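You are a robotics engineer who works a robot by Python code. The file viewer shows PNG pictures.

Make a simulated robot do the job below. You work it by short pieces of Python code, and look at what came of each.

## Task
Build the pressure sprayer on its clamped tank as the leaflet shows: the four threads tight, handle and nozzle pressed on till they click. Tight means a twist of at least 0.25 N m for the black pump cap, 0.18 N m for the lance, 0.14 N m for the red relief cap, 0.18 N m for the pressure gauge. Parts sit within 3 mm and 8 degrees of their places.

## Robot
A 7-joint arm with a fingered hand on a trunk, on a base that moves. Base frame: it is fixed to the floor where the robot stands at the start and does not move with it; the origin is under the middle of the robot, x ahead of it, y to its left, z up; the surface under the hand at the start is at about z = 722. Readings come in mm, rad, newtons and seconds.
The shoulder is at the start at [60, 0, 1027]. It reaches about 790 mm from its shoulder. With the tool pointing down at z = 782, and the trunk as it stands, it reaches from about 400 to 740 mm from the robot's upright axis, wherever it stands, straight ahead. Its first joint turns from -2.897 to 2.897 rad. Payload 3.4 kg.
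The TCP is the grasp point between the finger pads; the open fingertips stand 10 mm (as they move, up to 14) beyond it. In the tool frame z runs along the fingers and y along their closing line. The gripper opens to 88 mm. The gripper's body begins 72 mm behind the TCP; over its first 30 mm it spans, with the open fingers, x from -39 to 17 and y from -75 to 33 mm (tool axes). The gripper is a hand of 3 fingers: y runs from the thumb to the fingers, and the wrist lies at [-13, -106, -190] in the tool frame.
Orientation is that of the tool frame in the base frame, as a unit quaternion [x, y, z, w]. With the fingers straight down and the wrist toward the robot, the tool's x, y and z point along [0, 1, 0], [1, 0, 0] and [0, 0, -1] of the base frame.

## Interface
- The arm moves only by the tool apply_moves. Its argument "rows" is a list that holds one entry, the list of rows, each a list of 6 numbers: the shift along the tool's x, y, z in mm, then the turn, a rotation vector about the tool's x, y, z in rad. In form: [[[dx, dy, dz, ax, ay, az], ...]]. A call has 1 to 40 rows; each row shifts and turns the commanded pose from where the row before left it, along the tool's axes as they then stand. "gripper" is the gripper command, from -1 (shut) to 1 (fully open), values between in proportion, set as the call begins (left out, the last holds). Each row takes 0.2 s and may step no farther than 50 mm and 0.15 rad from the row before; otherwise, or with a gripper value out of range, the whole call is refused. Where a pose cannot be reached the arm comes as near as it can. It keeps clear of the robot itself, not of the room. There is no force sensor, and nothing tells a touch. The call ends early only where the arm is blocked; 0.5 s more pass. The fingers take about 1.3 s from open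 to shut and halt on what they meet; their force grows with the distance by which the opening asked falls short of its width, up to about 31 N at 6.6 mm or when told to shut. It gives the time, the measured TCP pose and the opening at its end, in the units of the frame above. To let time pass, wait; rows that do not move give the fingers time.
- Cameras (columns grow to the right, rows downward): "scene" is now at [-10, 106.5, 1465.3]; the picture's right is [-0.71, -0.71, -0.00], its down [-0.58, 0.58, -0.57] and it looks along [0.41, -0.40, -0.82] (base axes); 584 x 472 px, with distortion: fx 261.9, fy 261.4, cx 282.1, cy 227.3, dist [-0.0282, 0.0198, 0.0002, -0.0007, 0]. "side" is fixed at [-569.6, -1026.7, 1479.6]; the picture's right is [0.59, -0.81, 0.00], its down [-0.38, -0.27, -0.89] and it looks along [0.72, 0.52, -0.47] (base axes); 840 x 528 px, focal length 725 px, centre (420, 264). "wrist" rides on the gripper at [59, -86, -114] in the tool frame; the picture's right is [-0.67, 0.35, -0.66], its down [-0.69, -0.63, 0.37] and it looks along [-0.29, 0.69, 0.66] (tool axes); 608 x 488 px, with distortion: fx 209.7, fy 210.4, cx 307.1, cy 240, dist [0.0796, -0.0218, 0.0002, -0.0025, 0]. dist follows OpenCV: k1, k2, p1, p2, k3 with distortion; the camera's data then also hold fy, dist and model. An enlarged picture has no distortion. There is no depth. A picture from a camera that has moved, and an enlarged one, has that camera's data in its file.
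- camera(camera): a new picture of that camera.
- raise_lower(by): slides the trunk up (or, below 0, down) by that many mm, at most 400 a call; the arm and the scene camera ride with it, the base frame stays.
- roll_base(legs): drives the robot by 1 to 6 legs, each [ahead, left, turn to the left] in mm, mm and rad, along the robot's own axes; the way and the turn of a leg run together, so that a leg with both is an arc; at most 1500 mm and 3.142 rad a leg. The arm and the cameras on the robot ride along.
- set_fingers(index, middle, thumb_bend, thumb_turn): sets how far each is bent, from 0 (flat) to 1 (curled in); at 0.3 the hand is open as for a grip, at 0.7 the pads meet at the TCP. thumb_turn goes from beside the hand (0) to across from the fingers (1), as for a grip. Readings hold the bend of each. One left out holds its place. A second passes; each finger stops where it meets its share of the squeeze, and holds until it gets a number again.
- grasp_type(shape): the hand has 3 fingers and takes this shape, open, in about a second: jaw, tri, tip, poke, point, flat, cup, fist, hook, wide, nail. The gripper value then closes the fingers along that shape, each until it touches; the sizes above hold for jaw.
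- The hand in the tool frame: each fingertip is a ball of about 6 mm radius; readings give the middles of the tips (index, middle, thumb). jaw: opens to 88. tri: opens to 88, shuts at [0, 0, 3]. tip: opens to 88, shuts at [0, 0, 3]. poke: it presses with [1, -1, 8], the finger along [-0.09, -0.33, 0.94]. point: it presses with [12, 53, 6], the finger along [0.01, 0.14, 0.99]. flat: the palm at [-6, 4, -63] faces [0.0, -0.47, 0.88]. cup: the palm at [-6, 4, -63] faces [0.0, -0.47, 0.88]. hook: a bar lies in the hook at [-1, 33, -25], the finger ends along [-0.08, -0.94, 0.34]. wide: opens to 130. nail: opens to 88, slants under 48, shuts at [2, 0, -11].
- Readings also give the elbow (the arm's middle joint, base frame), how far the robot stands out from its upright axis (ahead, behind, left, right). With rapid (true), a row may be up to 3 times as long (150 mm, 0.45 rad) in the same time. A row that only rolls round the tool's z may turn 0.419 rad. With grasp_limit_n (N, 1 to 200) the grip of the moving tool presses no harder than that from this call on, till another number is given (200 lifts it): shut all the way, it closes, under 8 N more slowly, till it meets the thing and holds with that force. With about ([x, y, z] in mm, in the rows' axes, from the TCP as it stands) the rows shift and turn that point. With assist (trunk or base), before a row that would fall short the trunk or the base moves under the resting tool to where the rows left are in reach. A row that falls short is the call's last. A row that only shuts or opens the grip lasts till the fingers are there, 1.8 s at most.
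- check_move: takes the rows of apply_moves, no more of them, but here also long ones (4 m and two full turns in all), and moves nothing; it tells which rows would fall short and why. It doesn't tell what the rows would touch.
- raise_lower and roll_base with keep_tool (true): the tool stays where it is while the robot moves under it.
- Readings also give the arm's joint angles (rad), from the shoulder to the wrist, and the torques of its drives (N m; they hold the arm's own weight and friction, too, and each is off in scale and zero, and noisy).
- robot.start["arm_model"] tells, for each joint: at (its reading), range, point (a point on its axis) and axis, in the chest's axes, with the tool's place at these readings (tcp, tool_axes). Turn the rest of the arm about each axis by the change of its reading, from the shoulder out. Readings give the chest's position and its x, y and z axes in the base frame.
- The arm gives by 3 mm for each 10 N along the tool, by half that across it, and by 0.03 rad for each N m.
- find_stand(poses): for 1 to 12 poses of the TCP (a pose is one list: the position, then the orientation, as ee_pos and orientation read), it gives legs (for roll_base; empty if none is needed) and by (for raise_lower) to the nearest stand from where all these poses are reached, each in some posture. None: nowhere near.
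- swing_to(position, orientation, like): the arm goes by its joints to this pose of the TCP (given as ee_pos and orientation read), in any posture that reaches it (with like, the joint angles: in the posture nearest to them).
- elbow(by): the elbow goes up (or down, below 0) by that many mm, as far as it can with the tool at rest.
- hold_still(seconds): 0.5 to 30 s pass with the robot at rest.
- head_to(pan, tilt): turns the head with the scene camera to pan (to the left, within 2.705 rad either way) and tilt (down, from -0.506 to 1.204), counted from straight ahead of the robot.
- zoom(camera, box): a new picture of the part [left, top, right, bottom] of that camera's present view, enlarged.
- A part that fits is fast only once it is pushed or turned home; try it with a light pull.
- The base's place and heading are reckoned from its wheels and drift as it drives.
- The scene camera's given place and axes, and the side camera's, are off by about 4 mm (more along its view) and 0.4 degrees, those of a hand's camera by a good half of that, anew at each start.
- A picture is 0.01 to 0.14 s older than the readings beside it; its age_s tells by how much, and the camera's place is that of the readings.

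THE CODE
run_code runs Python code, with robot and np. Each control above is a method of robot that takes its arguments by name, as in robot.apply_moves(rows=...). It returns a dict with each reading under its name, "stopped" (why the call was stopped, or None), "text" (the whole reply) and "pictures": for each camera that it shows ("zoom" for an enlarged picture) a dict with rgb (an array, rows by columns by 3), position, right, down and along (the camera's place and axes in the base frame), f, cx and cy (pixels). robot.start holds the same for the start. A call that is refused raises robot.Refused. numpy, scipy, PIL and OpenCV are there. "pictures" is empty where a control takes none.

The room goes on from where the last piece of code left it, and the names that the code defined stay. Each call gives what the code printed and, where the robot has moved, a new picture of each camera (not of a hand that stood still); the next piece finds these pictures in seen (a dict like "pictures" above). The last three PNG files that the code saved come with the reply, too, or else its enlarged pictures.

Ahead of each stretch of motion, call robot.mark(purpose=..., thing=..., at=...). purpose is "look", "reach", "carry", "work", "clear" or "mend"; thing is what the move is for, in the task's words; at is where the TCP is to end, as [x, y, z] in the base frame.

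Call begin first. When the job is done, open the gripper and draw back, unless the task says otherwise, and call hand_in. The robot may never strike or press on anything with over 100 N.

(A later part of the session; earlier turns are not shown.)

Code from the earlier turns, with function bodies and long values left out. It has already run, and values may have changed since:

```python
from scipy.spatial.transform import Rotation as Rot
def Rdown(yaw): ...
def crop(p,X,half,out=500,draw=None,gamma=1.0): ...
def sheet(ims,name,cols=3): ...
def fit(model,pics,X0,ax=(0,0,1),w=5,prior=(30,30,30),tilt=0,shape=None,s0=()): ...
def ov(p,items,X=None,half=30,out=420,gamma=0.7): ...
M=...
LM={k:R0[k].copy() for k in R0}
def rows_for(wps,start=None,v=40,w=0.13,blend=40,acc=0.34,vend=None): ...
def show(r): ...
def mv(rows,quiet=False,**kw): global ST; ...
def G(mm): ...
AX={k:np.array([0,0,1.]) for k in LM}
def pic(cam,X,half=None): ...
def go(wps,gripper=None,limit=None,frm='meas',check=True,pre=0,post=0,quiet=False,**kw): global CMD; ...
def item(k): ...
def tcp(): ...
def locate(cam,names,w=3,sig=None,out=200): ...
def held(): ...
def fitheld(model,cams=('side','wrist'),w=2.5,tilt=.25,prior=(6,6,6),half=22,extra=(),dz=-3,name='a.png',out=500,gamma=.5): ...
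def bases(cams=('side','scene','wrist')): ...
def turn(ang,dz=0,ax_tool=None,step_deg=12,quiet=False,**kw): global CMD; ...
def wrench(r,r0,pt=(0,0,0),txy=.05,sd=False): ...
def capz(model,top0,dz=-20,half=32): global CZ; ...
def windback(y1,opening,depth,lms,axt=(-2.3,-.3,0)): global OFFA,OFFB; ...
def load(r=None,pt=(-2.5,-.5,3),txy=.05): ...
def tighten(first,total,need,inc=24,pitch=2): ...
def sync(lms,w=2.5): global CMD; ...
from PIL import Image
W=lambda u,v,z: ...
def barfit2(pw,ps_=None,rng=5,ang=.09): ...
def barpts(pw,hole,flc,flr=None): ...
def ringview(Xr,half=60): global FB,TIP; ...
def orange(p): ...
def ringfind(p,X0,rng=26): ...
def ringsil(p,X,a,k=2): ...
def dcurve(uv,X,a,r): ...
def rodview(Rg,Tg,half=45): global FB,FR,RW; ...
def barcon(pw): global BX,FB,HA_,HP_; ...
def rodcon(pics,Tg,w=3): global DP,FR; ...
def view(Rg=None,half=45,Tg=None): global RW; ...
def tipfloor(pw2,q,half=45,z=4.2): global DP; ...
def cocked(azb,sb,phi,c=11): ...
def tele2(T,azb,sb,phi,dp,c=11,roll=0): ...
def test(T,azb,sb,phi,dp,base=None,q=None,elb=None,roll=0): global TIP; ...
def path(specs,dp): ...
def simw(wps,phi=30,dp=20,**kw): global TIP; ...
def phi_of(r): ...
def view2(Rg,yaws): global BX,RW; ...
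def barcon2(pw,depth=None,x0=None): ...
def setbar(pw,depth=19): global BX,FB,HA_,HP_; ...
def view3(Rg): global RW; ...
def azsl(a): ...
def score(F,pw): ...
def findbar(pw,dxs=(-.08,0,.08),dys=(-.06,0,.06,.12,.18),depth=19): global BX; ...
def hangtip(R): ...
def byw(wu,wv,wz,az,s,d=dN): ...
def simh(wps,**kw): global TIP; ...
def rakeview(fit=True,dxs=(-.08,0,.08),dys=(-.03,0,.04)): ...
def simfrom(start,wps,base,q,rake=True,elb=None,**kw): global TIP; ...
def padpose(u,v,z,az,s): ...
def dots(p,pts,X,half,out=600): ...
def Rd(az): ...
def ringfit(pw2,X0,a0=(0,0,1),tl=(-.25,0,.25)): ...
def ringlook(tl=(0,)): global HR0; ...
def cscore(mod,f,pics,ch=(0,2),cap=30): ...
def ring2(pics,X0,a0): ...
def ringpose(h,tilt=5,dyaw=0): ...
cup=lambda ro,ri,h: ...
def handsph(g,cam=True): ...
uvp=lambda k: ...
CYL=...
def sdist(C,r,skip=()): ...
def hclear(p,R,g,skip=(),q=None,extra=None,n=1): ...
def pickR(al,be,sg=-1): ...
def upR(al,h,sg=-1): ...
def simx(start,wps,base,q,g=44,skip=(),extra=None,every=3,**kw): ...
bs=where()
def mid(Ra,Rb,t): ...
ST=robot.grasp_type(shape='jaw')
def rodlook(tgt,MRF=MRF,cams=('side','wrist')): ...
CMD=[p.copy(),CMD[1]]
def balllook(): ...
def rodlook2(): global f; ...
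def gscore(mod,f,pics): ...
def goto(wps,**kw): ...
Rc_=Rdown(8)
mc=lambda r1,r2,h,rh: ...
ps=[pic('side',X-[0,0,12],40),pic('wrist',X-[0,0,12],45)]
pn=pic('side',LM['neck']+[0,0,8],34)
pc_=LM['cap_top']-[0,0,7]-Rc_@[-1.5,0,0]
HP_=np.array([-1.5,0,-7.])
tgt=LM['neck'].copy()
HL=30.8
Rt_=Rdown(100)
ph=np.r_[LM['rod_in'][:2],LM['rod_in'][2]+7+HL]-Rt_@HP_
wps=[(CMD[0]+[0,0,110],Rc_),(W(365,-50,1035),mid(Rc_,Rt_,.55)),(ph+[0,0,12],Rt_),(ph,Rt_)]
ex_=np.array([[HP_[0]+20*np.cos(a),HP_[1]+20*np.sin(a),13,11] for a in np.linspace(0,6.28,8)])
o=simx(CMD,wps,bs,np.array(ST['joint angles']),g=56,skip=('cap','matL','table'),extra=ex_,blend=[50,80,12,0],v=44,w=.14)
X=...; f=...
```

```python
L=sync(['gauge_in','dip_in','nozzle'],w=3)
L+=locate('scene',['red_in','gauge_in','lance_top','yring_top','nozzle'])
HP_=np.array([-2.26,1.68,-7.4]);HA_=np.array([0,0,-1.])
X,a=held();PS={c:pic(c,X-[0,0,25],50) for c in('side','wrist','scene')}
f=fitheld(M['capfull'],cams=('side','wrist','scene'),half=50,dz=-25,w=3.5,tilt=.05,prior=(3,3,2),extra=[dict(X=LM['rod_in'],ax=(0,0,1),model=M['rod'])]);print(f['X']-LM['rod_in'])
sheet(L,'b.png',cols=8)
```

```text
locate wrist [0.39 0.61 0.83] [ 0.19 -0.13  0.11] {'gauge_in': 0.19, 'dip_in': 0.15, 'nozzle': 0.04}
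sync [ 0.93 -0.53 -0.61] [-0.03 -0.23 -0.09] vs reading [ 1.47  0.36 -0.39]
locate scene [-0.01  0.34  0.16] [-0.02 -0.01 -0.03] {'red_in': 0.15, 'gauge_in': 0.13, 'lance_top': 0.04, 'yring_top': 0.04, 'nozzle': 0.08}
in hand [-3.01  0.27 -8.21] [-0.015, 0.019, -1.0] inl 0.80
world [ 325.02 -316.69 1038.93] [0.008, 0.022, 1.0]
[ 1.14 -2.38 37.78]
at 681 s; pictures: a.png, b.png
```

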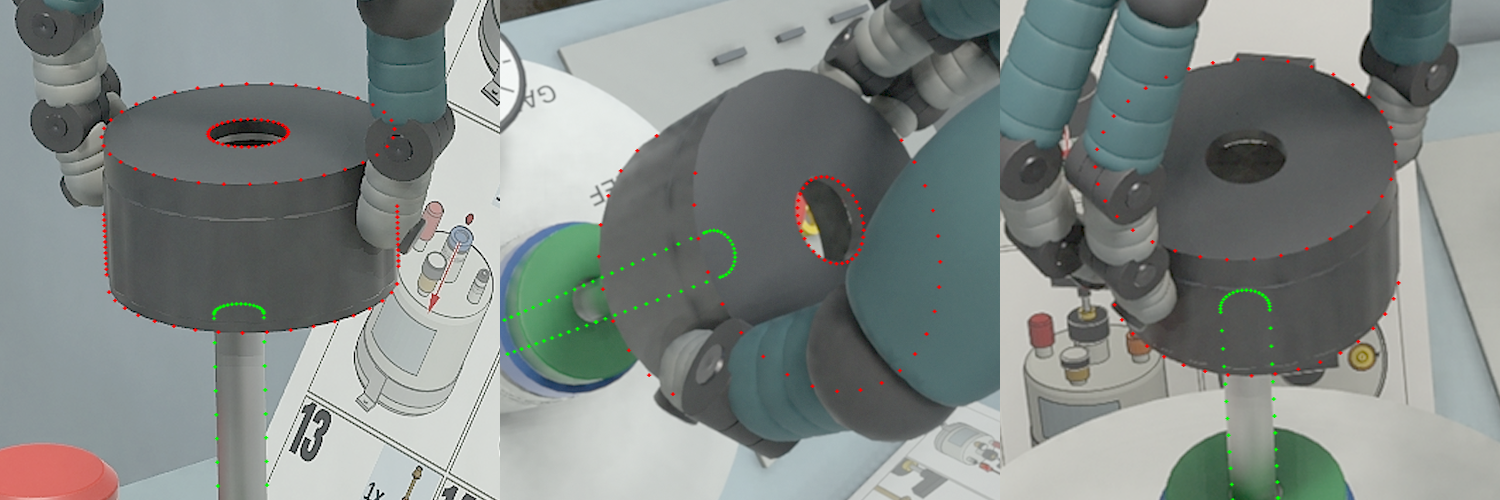

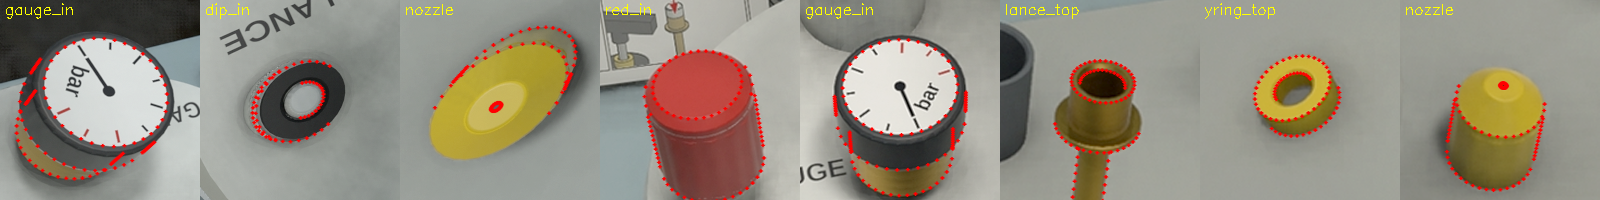

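```python
def poseX(top,yaw,level=1.0):
    R=Rdown(yaw);a=R@HA_;R=Rot.from_rotvec(np.cross(a,[0,0,1])*level).as_matrix()@R
    return np.array(top,float)-R@HP_,R
cxy=(LM['neck'][:2]*.6+LM['bar_in'][:2]*.4)
w1=poseX(np.r_[LM['rod_in'][:2],1018],103,.9);w2=poseX(np.r_[cxy,978.5],111,.9)
robot.mark(purpose='carry',thing='black pump cap',at=w2[0].tolist())
goto([w1,w2],v=16,blend=[6,0])
L=sync(['gauge_in','dip_in','nozzle'],w=3)
L+=locate('scene',['red_in','gauge_in','lance_top','yring_top','nozzle'])
X,a=held();PS={c:pic(c,X-[0,0,30],50) for c in('side','wrist','scene')}
f=fitheld(M['capfull'],cams=('side','wrist','scene'),half=50,dz=-30,w=3,tilt=.05,prior=(3,3,2),extra=[item('neck')]);print(f['X']-LM['neck'],'bottom',f['X']-f['ax']*HL-LM['neck'])
sheet(L,'b.png',cols=8);print(load())
```

```text
t 683.1 pos [ 320.48 -315.34  970.5 ] yaw 110.8 z-axis [0.005, 0.019, -1.0] gap 49.4 stopped None 
  tips [[4.8, 31.6, 2.8], [-9.5, 32.0, 3.3], [0.0, -33.0, 2.4]] q [0.208, 0.246, 0.297, 1.487, 0.492, 1.772, -2.129] 
  tq [-0.12, -8.32, 0.63, -4.27, 0.31, 0.23, 0.03] chest z 927.9
  rows 6 meas-goal [-0.11 -0.34  0.26] [-0.09  0.12 -0.22] meas-cmd [-0.11 -0.34  0.26] [-0.09  0.12 -0.22]
locate wrist [0.41 0.29 1.31] [ 0.05 -0.08  0.01] {'gauge_in': 0.09, 'dip_in': 0.06}
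sync [ 0.59  0.85 -0.32] [-0.04  0.05 -0.27] vs reading [ 0.7   1.19 -0.58]
locate scene [-0.01  0.45 -0.01] [-0.04 -0.   -0.01] {'red_in': 0.18, 'gauge_in': 0.12, 'lance_top': 0.14, 'yring_top': 0.03, 'nozzle': 0.11}
in hand [-3.15 -0.18 -9.25] [-0.012, 0.013, -1.0] inl 0.81
world [ 324.14 -313.38  979.2 ] [0.001, -0.003, 1.0]
[ 1.06  0.03 54.29] bottom [ 1.05  0.13 23.49]
[-0.05 -0.15  0.7   0.01 -0.   -0.05]
at 683 s; pictures: scene, wrist, side, a.png, b.png
```

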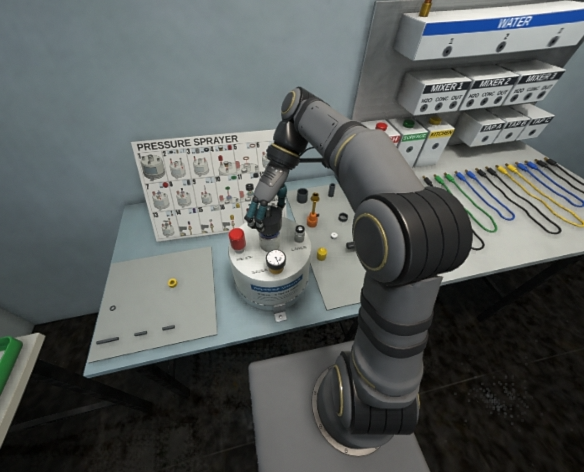

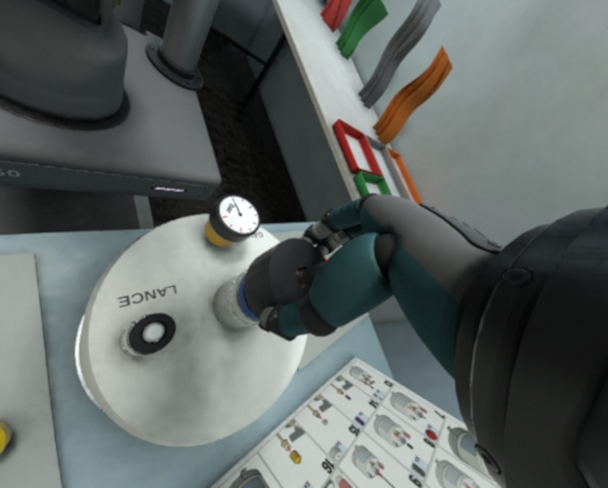

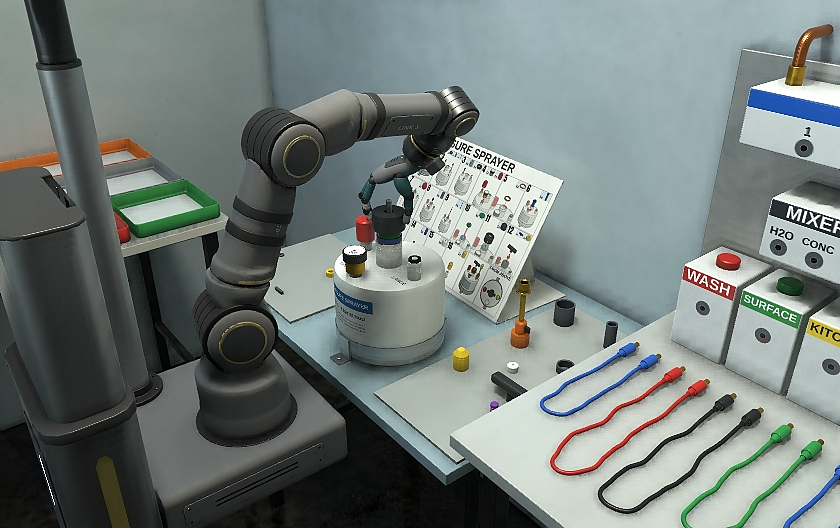

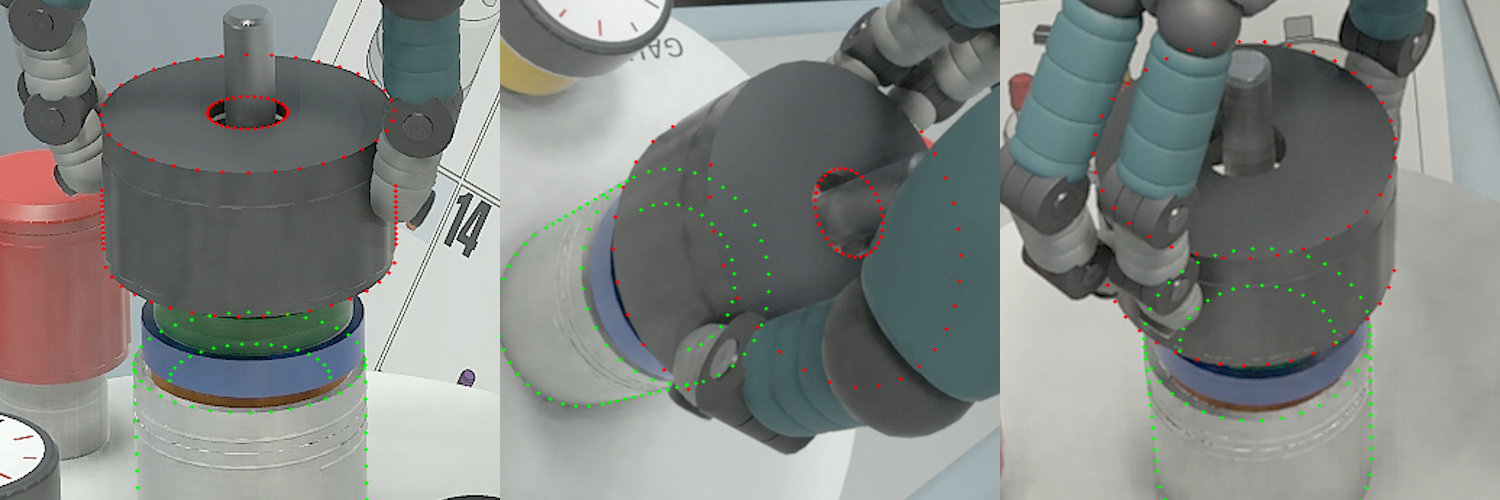

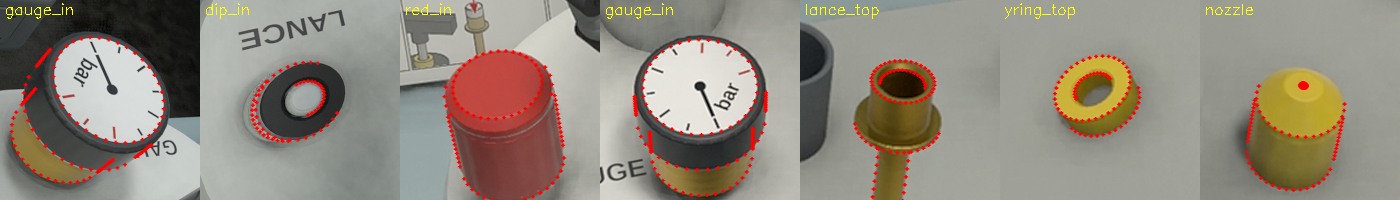

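```python
d=np.r_[LM['neck'][:2]+[.15,-.3]-f['X'][:2],0];r_free=dict(ST)
robot.mark(purpose='carry',thing='black pump cap',at=(CMD[0]+d-[0,0,25]).tolist())
go([(CMD[0]+d-[0,0,6],CMD[1]),(CMD[0]+d-[0,0,22.5],CMD[1])],frm='cmd',v=9,blend=[3,0]);print(load(),wrench(ST,r_free))
CZ=f['X'][2]-22.5
im=capz(M['capfull']['side'],CZ,half=48)
if wrench(ST,r_free)[2]<2:
    go([(CMD[0]-[0,0,3.5],CMD[1])],frm='cmd',v=3);print(load(),wrench(ST,r_free))
im2=capz(M['capfull']['side'],CZ,half=48);sheet([im,im2],'a.png')
```

```text
t 684.4 pos [ 319.58 -315.23  949.5 ] yaw 110.8 z-axis [0.005, 0.019, -1.0] gap 49.4 stopped None 
  tips [[4.8, 31.6, 2.8], [-9.5, 32.0, 3.3], [0.5, -31.6, 1.6]] q [0.209, 0.248, 0.295, 1.553, 0.483, 1.714, -2.166] 
  tq [0.52, -7.99, 0.11, -3.34, -0.09, 0.29, 0.03] chest z 928.0
  rows 5 meas-goal [-0.69 -0.76  2.08] [-0.09  0.12 -0.22] meas-cmd [-0.69 -0.76  2.08] [-0.09  0.12 -0.22]
[ 1.06  0.89  2.85 -0.    0.01 -0.05] [ 1.22  1.06  2.17 -0.02  0.01 -0.  ]
top over port [ 0.12 -0.05 32.9 ] sunk -1.11 inl 0.84
top over port [ 0.09 -0.06 32.93] sunk -0.02 inl 0.87
at 684 s; pictures: scene, wrist, side, a.png
```

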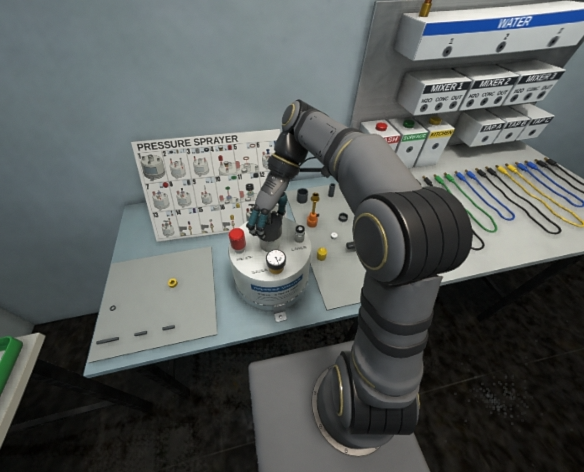

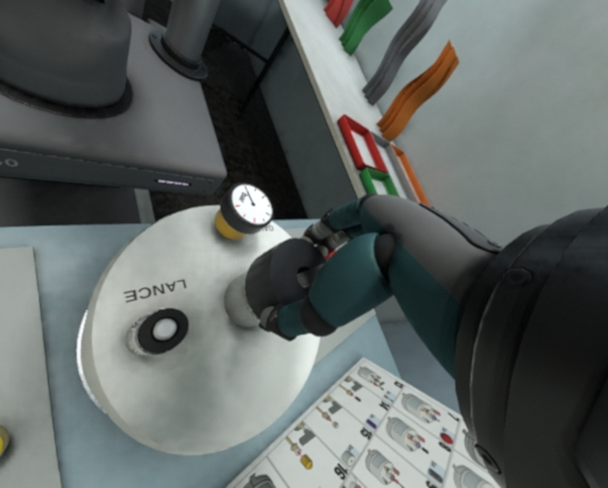

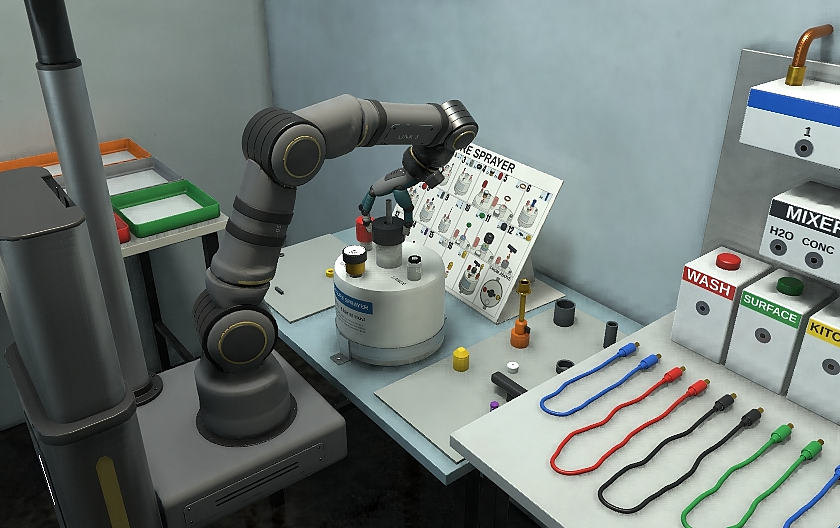

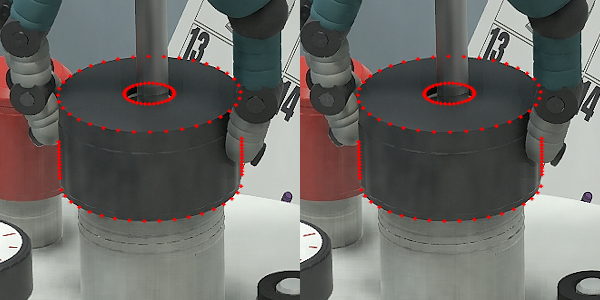

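```python
robot.mark(purpose='work',thing='black pump cap',at=(CMD[0]-[0,0,2]).tolist())
go([(CMD[0]+[0.1,-.3,-2],CMD[1])],frm='cmd',v=3);print(load(),wrench(ST,r_free))
bases();locate('wrist',['gauge_in','dip_in'],w=2.5);locate('scene',['red_in','gauge_in','lance_top','yring_top','nozzle'])
X,a=held();PS={c:pic(c,X-[0,0,20],44) for c in('side','wrist','scene')}
f=fitheld(M['capfull'],cams=('side','wrist','scene'),half=44,dz=-20,w=3,tilt=.05,prior=(3,3,2),extra=[item('neck')],out=600);print(f['X']-LM['neck'],'bottom',f['X']-f['ax']*HL-LM['neck'],'tcp-cmd',tcp()[0]-CMD[0])
```

```text
t 685.1 pos [ 319.68 -315.73  948.8 ] yaw 110.8 z-axis [0.008, 0.022, -1.0] gap 49.4 stopped None 
  tips [[4.8, 31.6, 2.8], [-9.5, 32.0, 3.3], [0.5, -31.6, 1.6]] q [0.209, 0.25, 0.295, 1.555, 0.483, 1.71, -2.169] 
  tq [0.67, -5.5, -0.28, -2.33, -0.59, -0.25, -0.02] chest z 928.0
  rows 2 meas-goal [-0.69 -0.96  3.38] [ 0.07 -0.09 -0.22] meas-cmd [-0.69 -0.96  3.38] [ 0.07 -0.09 -0.22]
[ 0.16  1.29  8.61 -0.01 -0.   -0.05] [ 0.38  1.46  7.94 -0.02  0.    0.01]
locate wrist [0.17 0.13 1.4 ] [ 0.04 -0.04 -0.  ] {'gauge_in': 0.1, 'dip_in': 0.08}
locate scene [-0.1   0.28  0.05] [-0.02 -0.01 -0.04] {'red_in': 0.13, 'gauge_in': 0.1, 'lance_top': 0.11, 'yring_top': 0.06, 'nozzle': 0.15}
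in hand [-3.45  0.15 -9.78] [-0.013, 0.02, -1.0] inl 0.80
world [ 323.14 -313.46  957.84] [-0.004, 0.001, 1.0]
[ 0.06 -0.05 32.92] bottom [ 0.18 -0.09  2.12] tcp-cmd [-0.32  0.17  2.58]
at 685 s; pictures: scene, wrist, side, a.png
```

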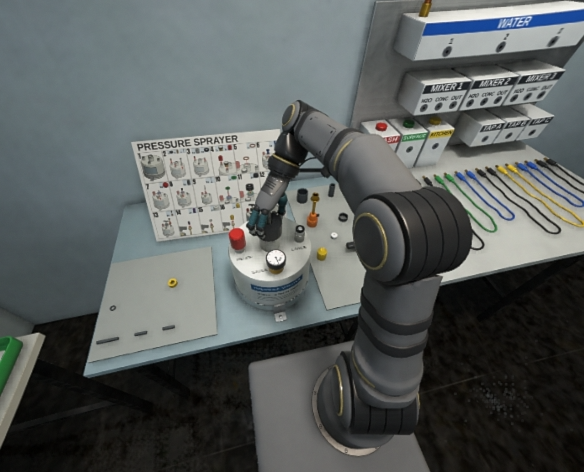

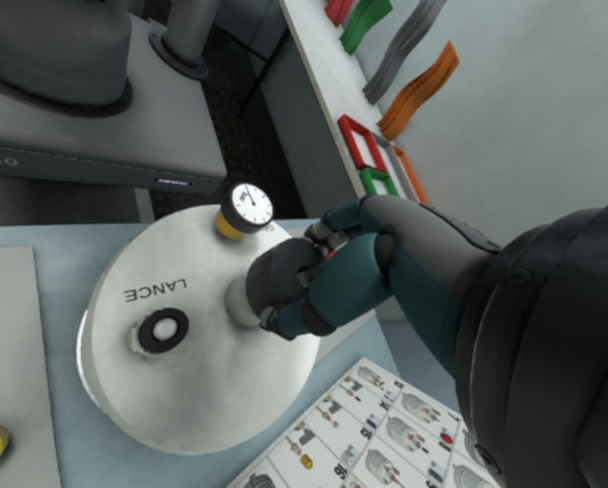

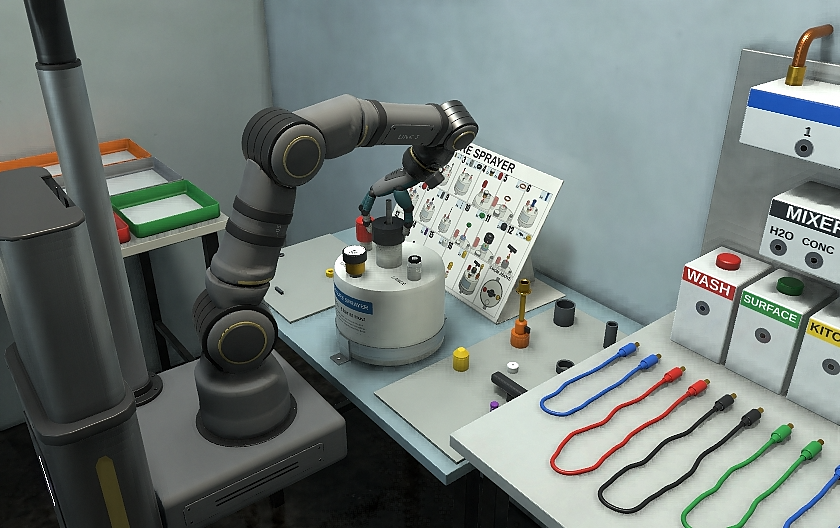

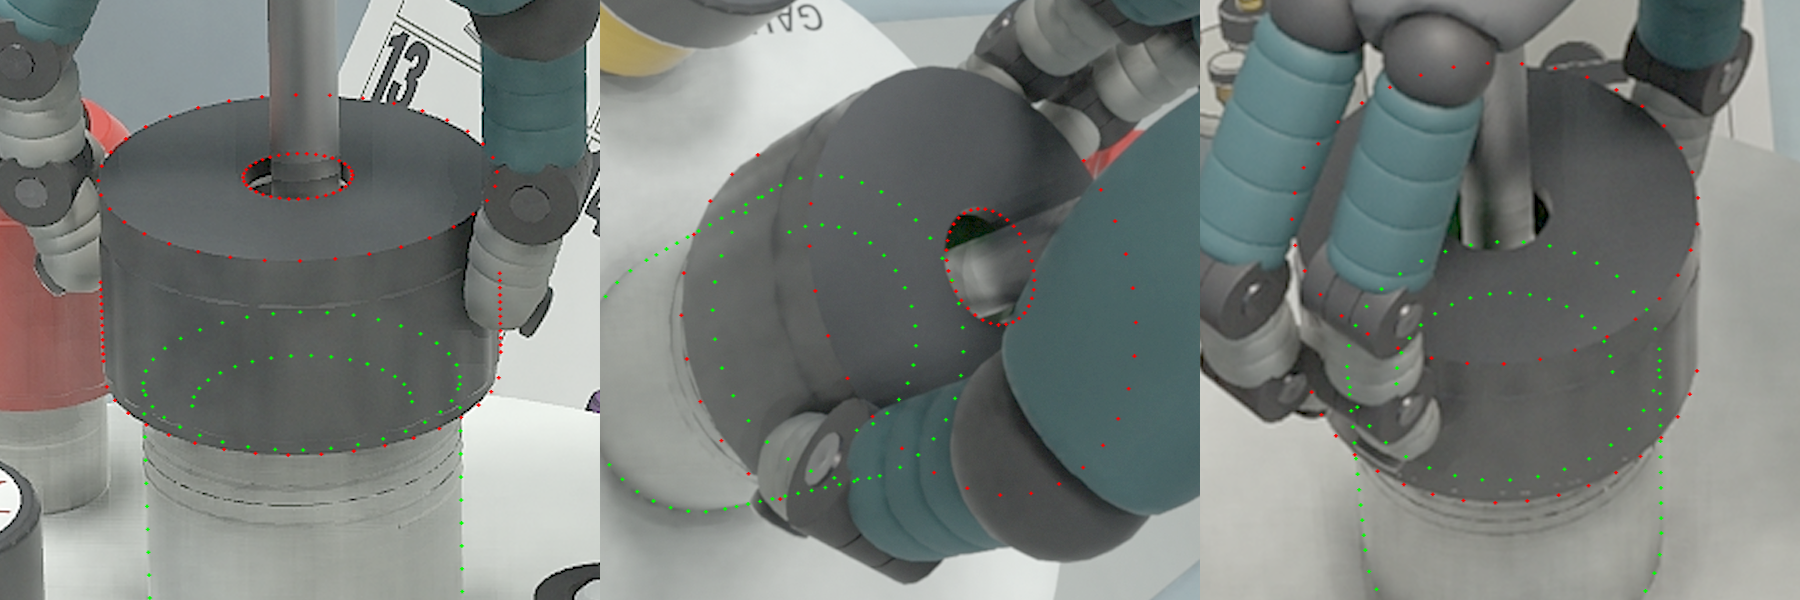

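```python
CZ=f['X'][2];top0=CZ;AXT=(-3.3,0,0)
robot.mark(purpose='work',thing='black pump cap',at=CMD[0].tolist())
turn(236,-1.3,AXT,step_deg=13);print(load())
im=capz(M['capfull']['side'],top0,half=44)
bases();locate('wrist',['gauge_in','dip_in','red_in'],w=2.5);print('tcp-cmd',tcp()[0]-CMD[0],'cap in tool',tcp()[1].T@(np.r_[tgt[:2],CZ]-tcp()[0]))
sheet([im,crop(pic('wrist',np.r_[tgt[:2],CZ-10],50),np.r_[tgt[:2],CZ-10],55,300,gamma=.6)],'a.png')
```

```text
t 690.2 pos [ 326.37 -316.07  946.1 ] yaw -124.9 z-axis [-0.018, -0.009, -1.0] gap 49.4 stopped None 
  tips [[4.3, 29.0, 2.9], [-9.1, 32.2, 3.5], [-0.4, -31.9, 1.7]] q [1.656, -0.723, 1.682, 1.524, 0.091, 1.754, 1.861] 
  tq [0.98, 6.6, -3.39, -2.16, -0.28, 0.44, 0.1] chest z 927.7
[ 1.97  0.82  3.83 -0.   -0.01  0.12]
top over port [ 0.19 -0.05 30.97] sunk 1.96 inl 0.83
locate wrist [0.19 0.29 1.15] [ 0.07 -0.14 -0.01] {'gauge_in': 0.08, 'dip_in': 0.28, 'red_in': 0.11}
tcp-cmd [-1.01 -0.56  1.43] cap in tool [ -3.32  -0.79 -10.31]
at 690 s; pictures: scene, wrist, side, a.png
```

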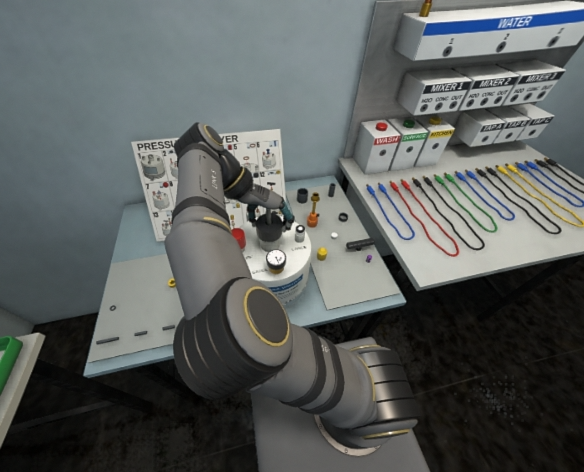

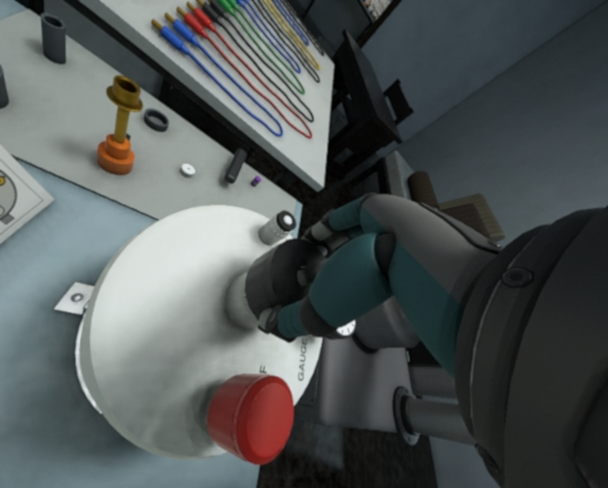

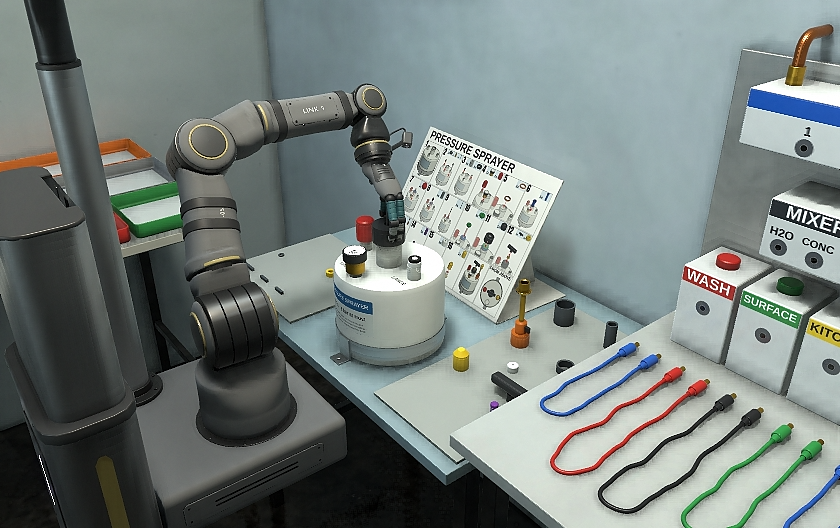

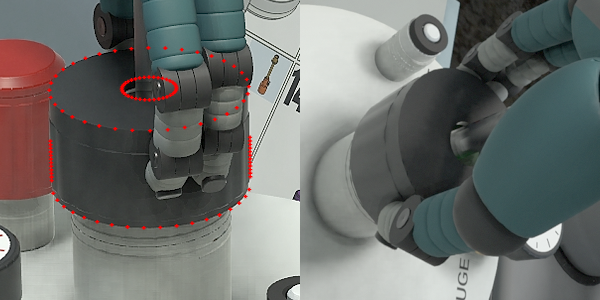

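```python
locate('wrist',['lance_top','disc','filter','red_in','dip_in'],w=2.5);locate('scene',['lance_top','disc','filter','nozzle','yring_top'])
HX=W(430,-505,760)
HPICS=[pic('wrist',HX,70),pic('scene',HX,70),pic('side',HX,70)]
LPICS=[pic('wrist',LM['lance_top']-[0,0,70],90),pic('scene',LM['lance_top']-[0,0,70],90),pic('side',LM['lance_top']-[0,0,70],90)]
OFFA=OFFB=np.array([-.5,-.3,0.])
AXT=windback(111,69,CZ-945.4,['gauge_in','dip_in'],axt=(-2.8,0,0))
mv([[0.]*6]*3,quiet=True,gripper=G(46));r_g=dict(ST);print(load(),ST['fingertips'])
turn(236,-2.2,AXT,step_deg=14);print(load())
im=capz(M['capfull']['side'],top0,half=44)
sheet([crop(p_,HX,75,600,gamma=.6) for p_ in HPICS],'b.png');sheet([crop(p_,LM['lance_top']-[0,0,70],90,600,gamma=.7) for p_ in LPICS],'c.png');Image.fromarray(im).save('a.png')
```

```text
locate wrist [ 0.2   0.02 -0.39] [-0.07  0.17  0.04] {'lance_top': 0.18, 'disc': 0.18, 'filter': 0.18, 'red_in': 0.19, 'dip_in': 0.75}
locate scene [ 0.03  0.24 -0.2 ] [-0.02 -0.   -0.03] {'lance_top': 0.07, 'disc': 0.13, 'filter': 0.04, 'nozzle': 0.25, 'yring_top': 0.03}
load before release [ 2.1   0.92  3.99  0.   -0.    0.12]
locate wrist [-0.5  -0.24  0.24] [-0.01  0.04 -0.01] {'gauge_in': 0.07, 'dip_in': 0.08}
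off [-0.01  0.31 -0.15] cap in tool [ -2.14  -0.3  -10.64]
[-0.91 -0.21 -0.33 -0.    0.01 -0.04] [[4.8, 32.6, 3.1], [-9.0, 32.6, 2.9], [0.2, -32.9, 3.2]]
t 700.6 pos [ 324.88 -315.06  943.7 ] yaw -124.9 z-axis [-0.001, -0.008, -1.0] gap 49.7 stopped None 
  tips [[5.0, 30.3, 3.6], [-10.0, 31.5, 3.4], [-1.5, -32.9, 3.1]] q [1.651, -0.641, 1.751, 1.546, 0.026, 1.728, 1.937] 
  tq [1.24, 6.43, -3.77, -2.38, -0.53, 0.84, 0.06] chest z 927.7
[ 3.62  1.22  1.91 -0.02 -0.01  0.1 ]
top over port [ 0.22 -0.06 29.02] sunk 3.90 inl 0.78
at 701 s; pictures: scene, wrist, side, b.png, c.png, a.png
```

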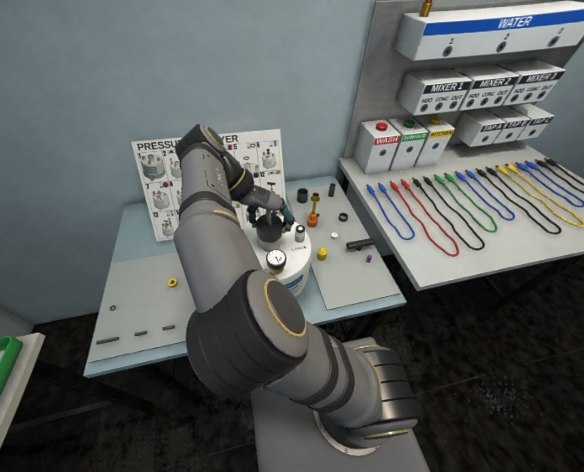

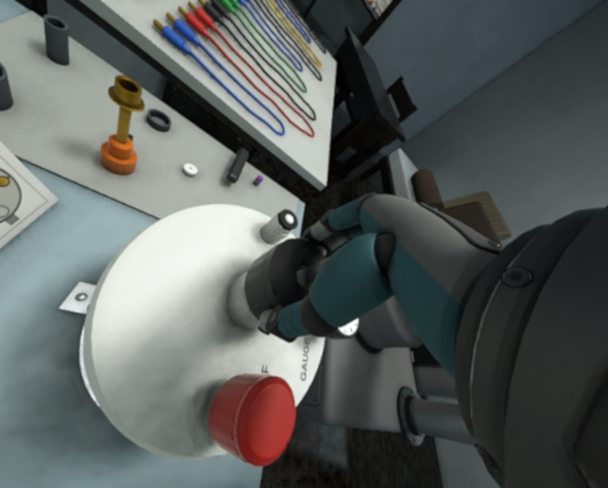

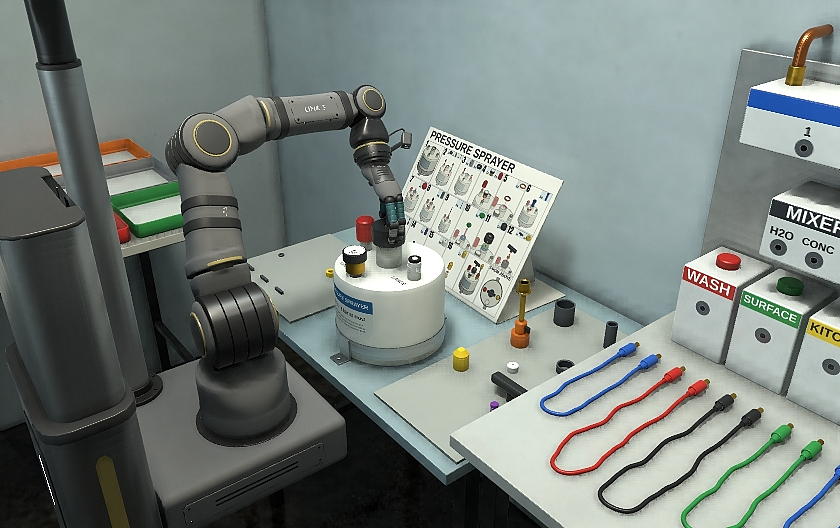

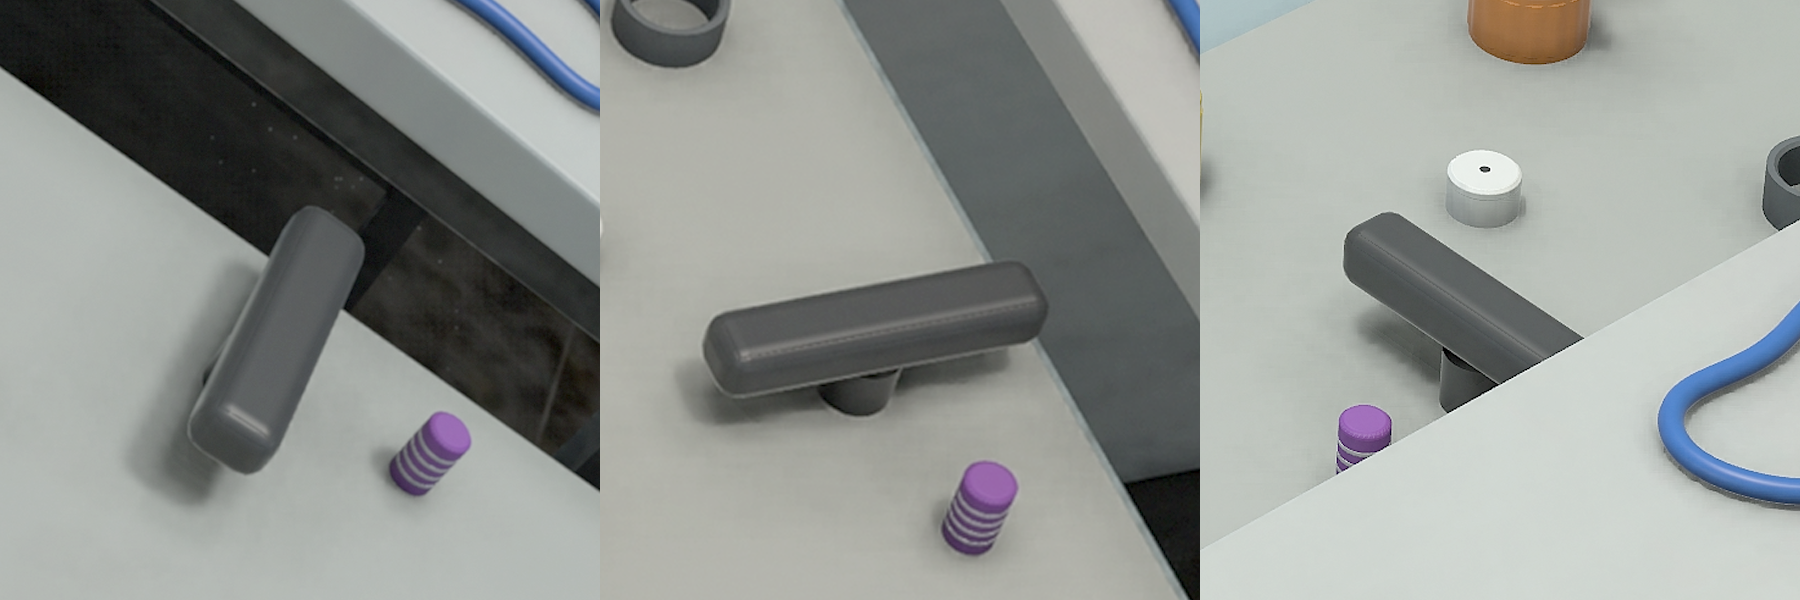

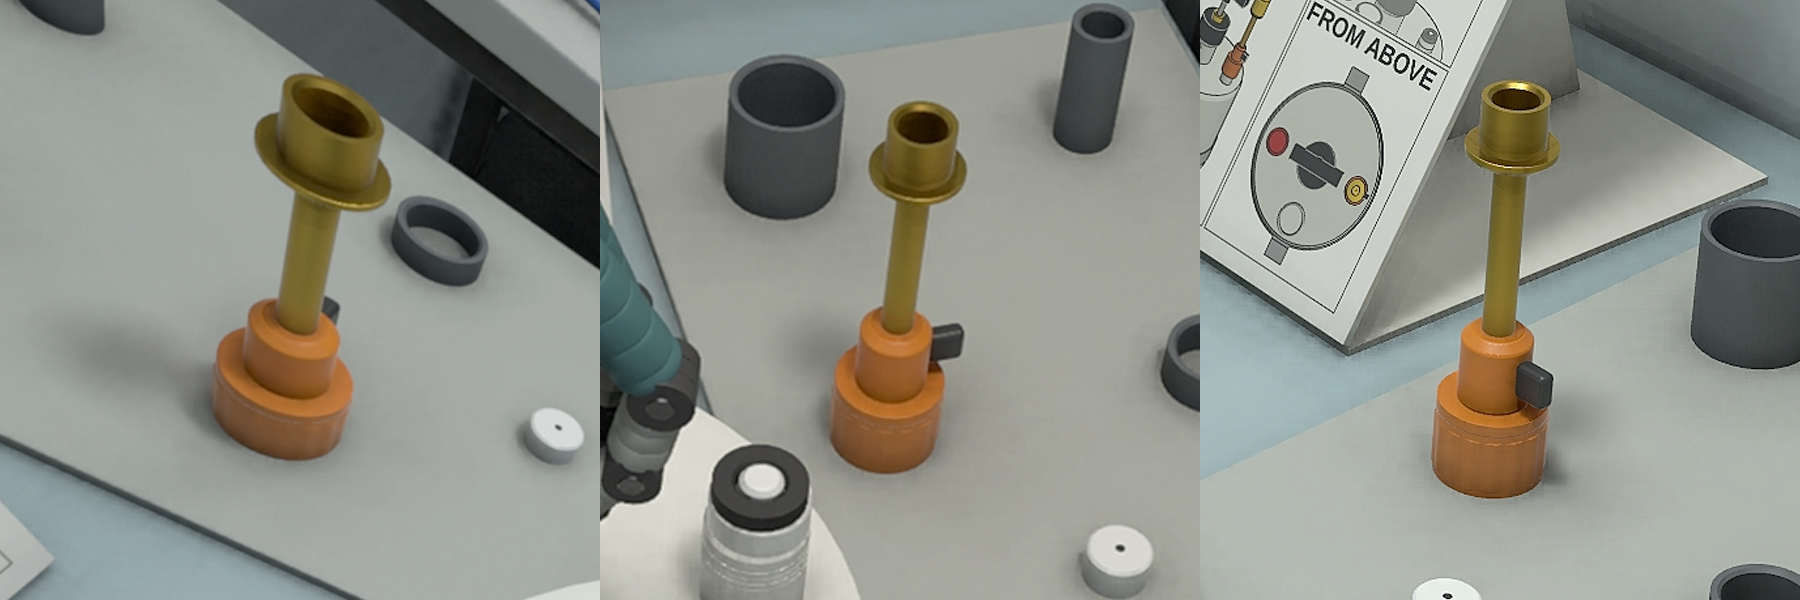

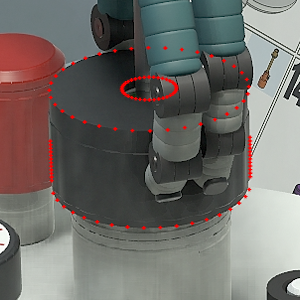

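```python
ims=[]
for k in range(2):
    AXT=windback(111,69,CZ-945.0,['gauge_in','dip_in'],axt=(-2.4,0,0))
    mv([[0.]*6]*3,quiet=True,gripper=G(46));print(load(),ST['fingertips'])
    turn(236,-2.1,AXT,step_deg=14,quiet=True);w_=load();print(w_,ST['fingertips'])
    ims.append(capz(M['capfull']['side'],top0,half=44))
    if w_[5]>.22:break
sheet(ims,'a.png')
```

```text
load before release [ 3.65  1.47  2.38 -0.01 -0.01  0.1 ]
locate wrist [ 0.7  -0.16  1.24] [-0.   -0.09 -0.02] {'gauge_in': 0.06, 'dip_in': 0.08}
off [0.13 0.16 0.57] cap in tool [-1.98  0.03 -8.29]
[-0.69  0.92 -1.24 -0.    0.    0.03] [[4.8, 31.9, 4.4], [-9.0, 33.6, 4.0], [-0.3, -33.0, 2.8]]
[ 2.76  0.37 -1.73 -0.   -0.01  0.01] [[5.2, 30.4, 4.4], [-8.3, 30.5, 3.4], [-0.2, -33.5, 2.9]]
top over port [-0.01  0.03 27.08] sunk 5.85 inl 0.80
load before release [ 2.68  0.65 -1.37 -0.   -0.01  0.  ]
locate wrist [0.43 0.15 1.63] [ 0.06 -0.1  -0.02] {'gauge_in': 0.15, 'dip_in': 0.1}
off [ 0.3  -0.7   0.91] cap in tool [-2.33  0.89 -6.33]
[-0.    1.79 -1.45  0.01 -0.    0.  ] [[4.2, 32.1, 4.5], [-8.9, 33.0, 3.5], [0.7, -31.7, 2.9]]
[ 2.35 -2.24 -0.96  0.   -0.01  0.13] [[4.8, 31.2, 2.7], [-9.1, 30.9, 3.1], [1.6, -32.0, 2.4]]
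top over port [-0.03  0.04 25.14] sunk 7.78 inl 0.82
at 722 s; pictures: scene, wrist, side, a.png
```

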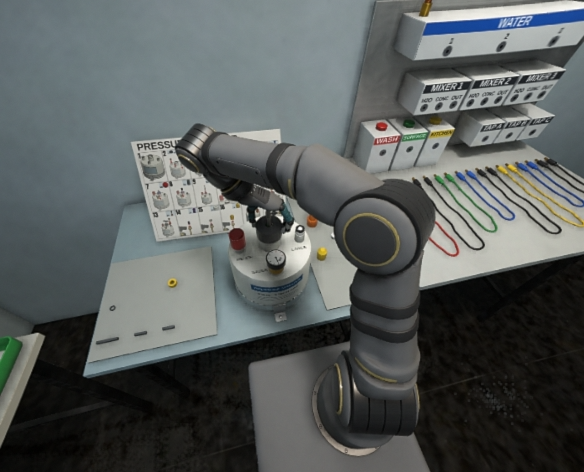

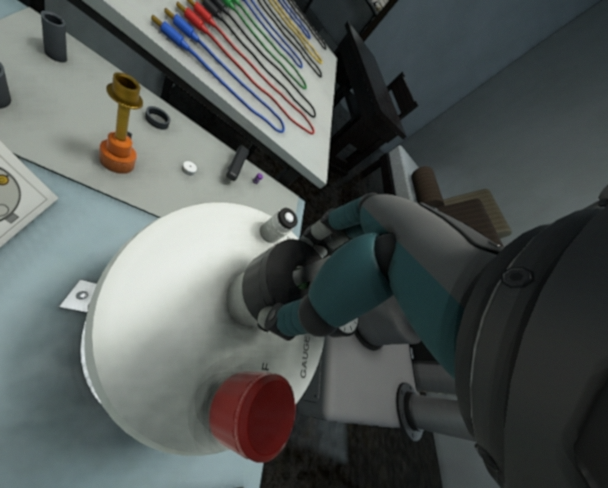

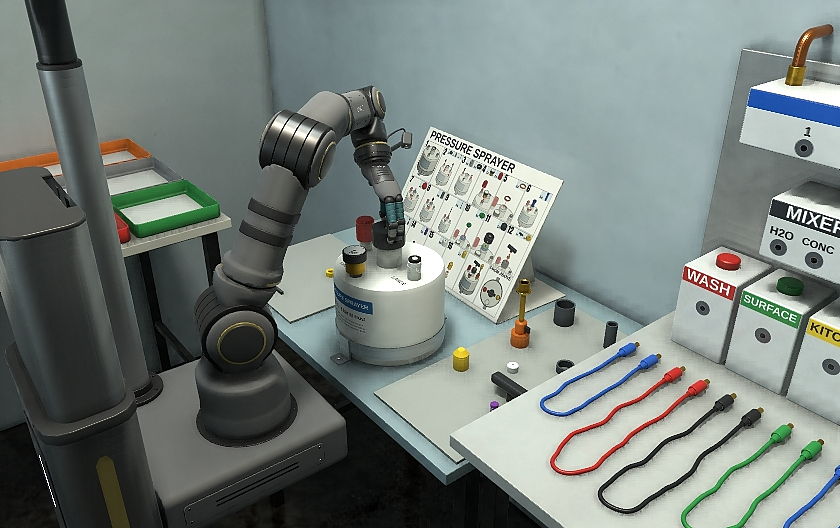

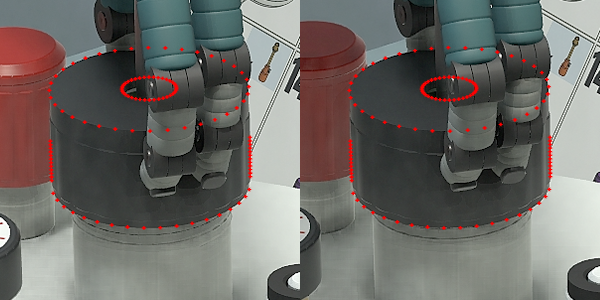

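```python
print(ST['joint angles'])
AXT=windback(105,69,CZ-943.8,['gauge_in','dip_in'],axt=(-2.4,0,0));print(ST['joint angles'])
mv([[0.]*6]*3,quiet=True,gripper=G(43));r_g=dict(ST);print(load(),ST['fingertips'])
dn=tighten(125,226,.42,inc=17,pitch=3.3)
im=capz(M['capfull']['side'],top0,half=44);Image.fromarray(im).save('a.png');show(ST)
```

```text
[0.243, 0.386, 0.96, 1.545, -0.641, 1.941, 2.601]
load before release [ 2.36 -2.17 -0.75  0.   -0.01  0.12]
locate wrist [-0.26  0.45  0.75] [ 0.11  0.   -0.01] {'gauge_in': 0.29, 'dip_in': 0.12}
off [-0.15 -0.64  1.18] cap in tool [-2.75  0.29 -5.66]
[-0.499, 0.243, -0.548, 1.599, 0.653, 1.731, -2.213]
[-1.21  1.01 -0.72  0.01  0.    0.01] [[5.6, 32.0, 2.6], [-8.5, 32.1, 3.2], [1.1, -32.2, 2.3]]
125 load [ 1.48  4.81 -0.58  0.01  0.    0.1 ] tips [[6.1, 30.3, 2.9], [-7.9, 31.2, 3.9], [0.2, -30.9, 2.8]] q7 -0.01
142 load [ 2.87  3.7  -1.36  0.   -0.01  0.09] tips [[6.1, 30.3, 2.9], [-8.9, 30.0, 3.5], [0.2, -30.9, 2.8]] q7 -0.01
159 load [ 4.28  2.77 -1.82  0.   -0.01  0.17] tips [[6.1, 30.3, 2.9], [-8.9, 30.0, 3.5], [1.0, -31.2, 2.4]] q7 0.04
176 load [ 5.9   2.05 -3.17 -0.02 -0.01  0.3 ] tips [[5.9, 29.1, 3.1], [-8.1, 31.2, 3.3], [-1.4, -30.9, 3.1]] q7 0.1
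193 load [ 5.21  1.54 -0.88 -0.02 -0.01  0.58] tips [[5.9, 29.1, 3.1], [-7.9, 31.8, 3.9], [-3.1, -32.4, 3.6]] q7 0.36
top over port [-0.01  0.   23.71] sunk 9.21 inl 0.83
t 735.7 pos [ 326.49 -313.47  943.8 ] yaw -87.1 z-axis [0.002, -0.002, -1.0] gap 41.3 stopped None 
  tips [[5.9, 29.1, 3.1], [-7.9, 31.8, 3.9], [-3.1, -32.4, 3.6]] q [0.382, 0.038, 0.997, 1.831, -0.654, 1.503, 1.955] 
  tq [1.47, -4.11, -1.02, -3.78, -0.1, 1.64, 0.36] chest z 926.4
at 736 s; pictures: scene, wrist, side, a.png
```

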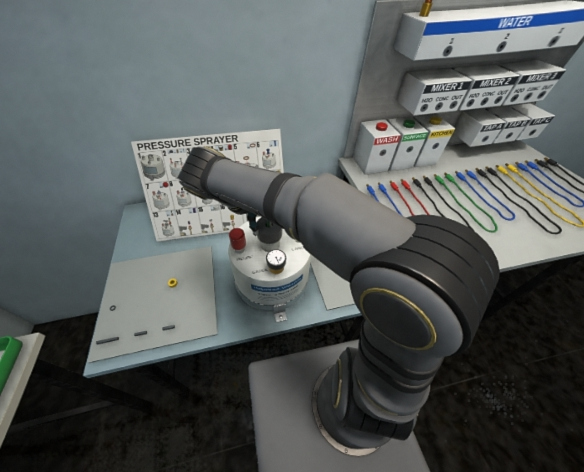

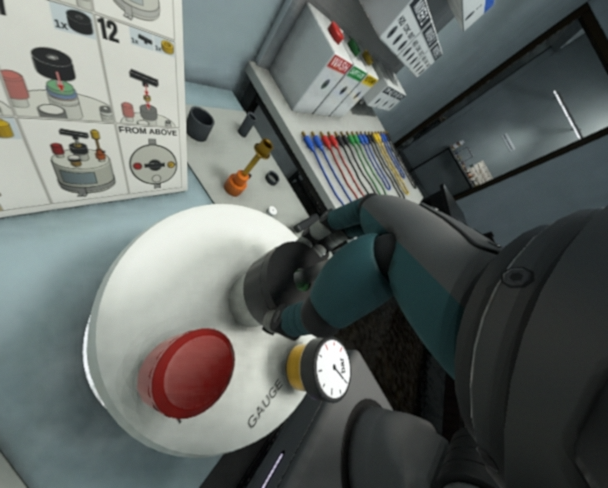

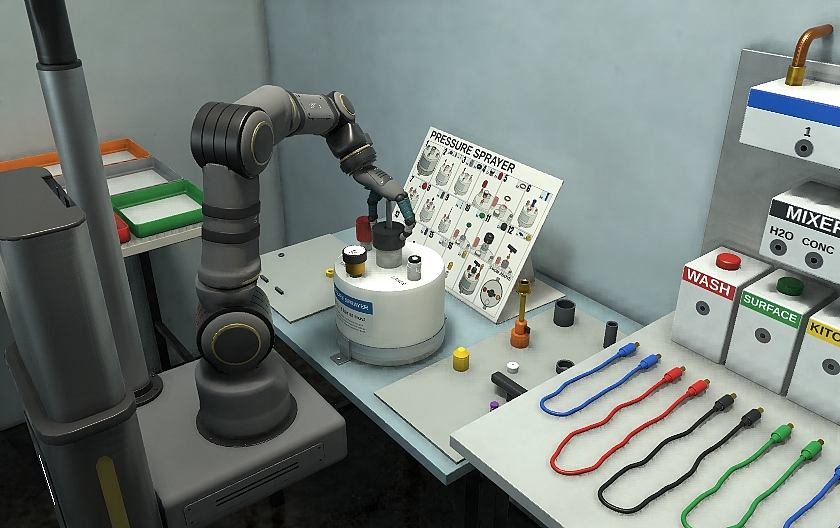

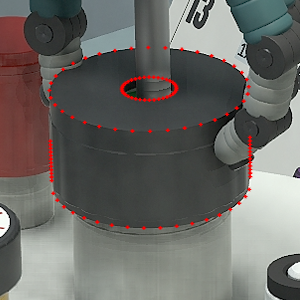

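```python
LM['cap_in']=np.r_[tgt[:2],CZ];AX['cap_in']=np.array([0,0,1.]);M['cap_in']={'side':M['capfull']['side'],'scene':M['capfull']['scene'],'wrist':[('c',29,0,'a'),('c',29.2,-30.8,'n')]}
CYL.pop('cap');CYL['neck']=(393,-220,29.5,949)
loaded=dict(ST);p0=CMD[0].copy()
Ry=Rdown(-25);py=np.r_[LM['yring_top'][:2],736.3]-Ry@[-1.8,0,0]
wps=[(p0+[0,0,88],CMD[1]),(W(415,-70,1010),mid(CMD[1],Ry,.55)),(py+[0,0,90],Ry),(py+[0,0,18],Ry)]
o=simx(CMD,wps,bs,np.array(ST['joint angles']),g=69,skip=('neck',),blend=[14,80,40,0],v=46,w=.14)
robot.mark(purpose='clear',thing='black pump cap',at=(p0+[0,0,88]).tolist())
mv([[0.]*6]*2,quiet=True,gripper=G(69));print('twist held before release',wrench(loaded,ST,(-2.5,-.5,3)))
rows=rows_for(wps,start=CMD,blend=[14,80,40,0],v=46,w=.14);print(len(rows),robot.check_move(rows=[rows])['text'][:60])
```

```text
rows 15 min clear (15, 'tip', 'red') max err 0.0 q end [-0.34  0.89  0.88  1.56 -1.47  1.16  1.89] limit margin [2.48 1.17 1.46 0.77 1.39 0.28 1.05] min|q6| 1.16
   [(15, 'tip', 'red'), (16, 'tip', 'rod'), (61, 'tip', 'red'), (102, 'tip', 'tank'), (59, 'tip', 'yring'), (19, 'tip', 'matL')]
twist held before release [ 5.14  1.66 -0.65 -0.02 -0.01  0.58]
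15 every row is in reach
fingertips at the last pose, as now be
at 737 s; pictures: scene, wrist, side
```

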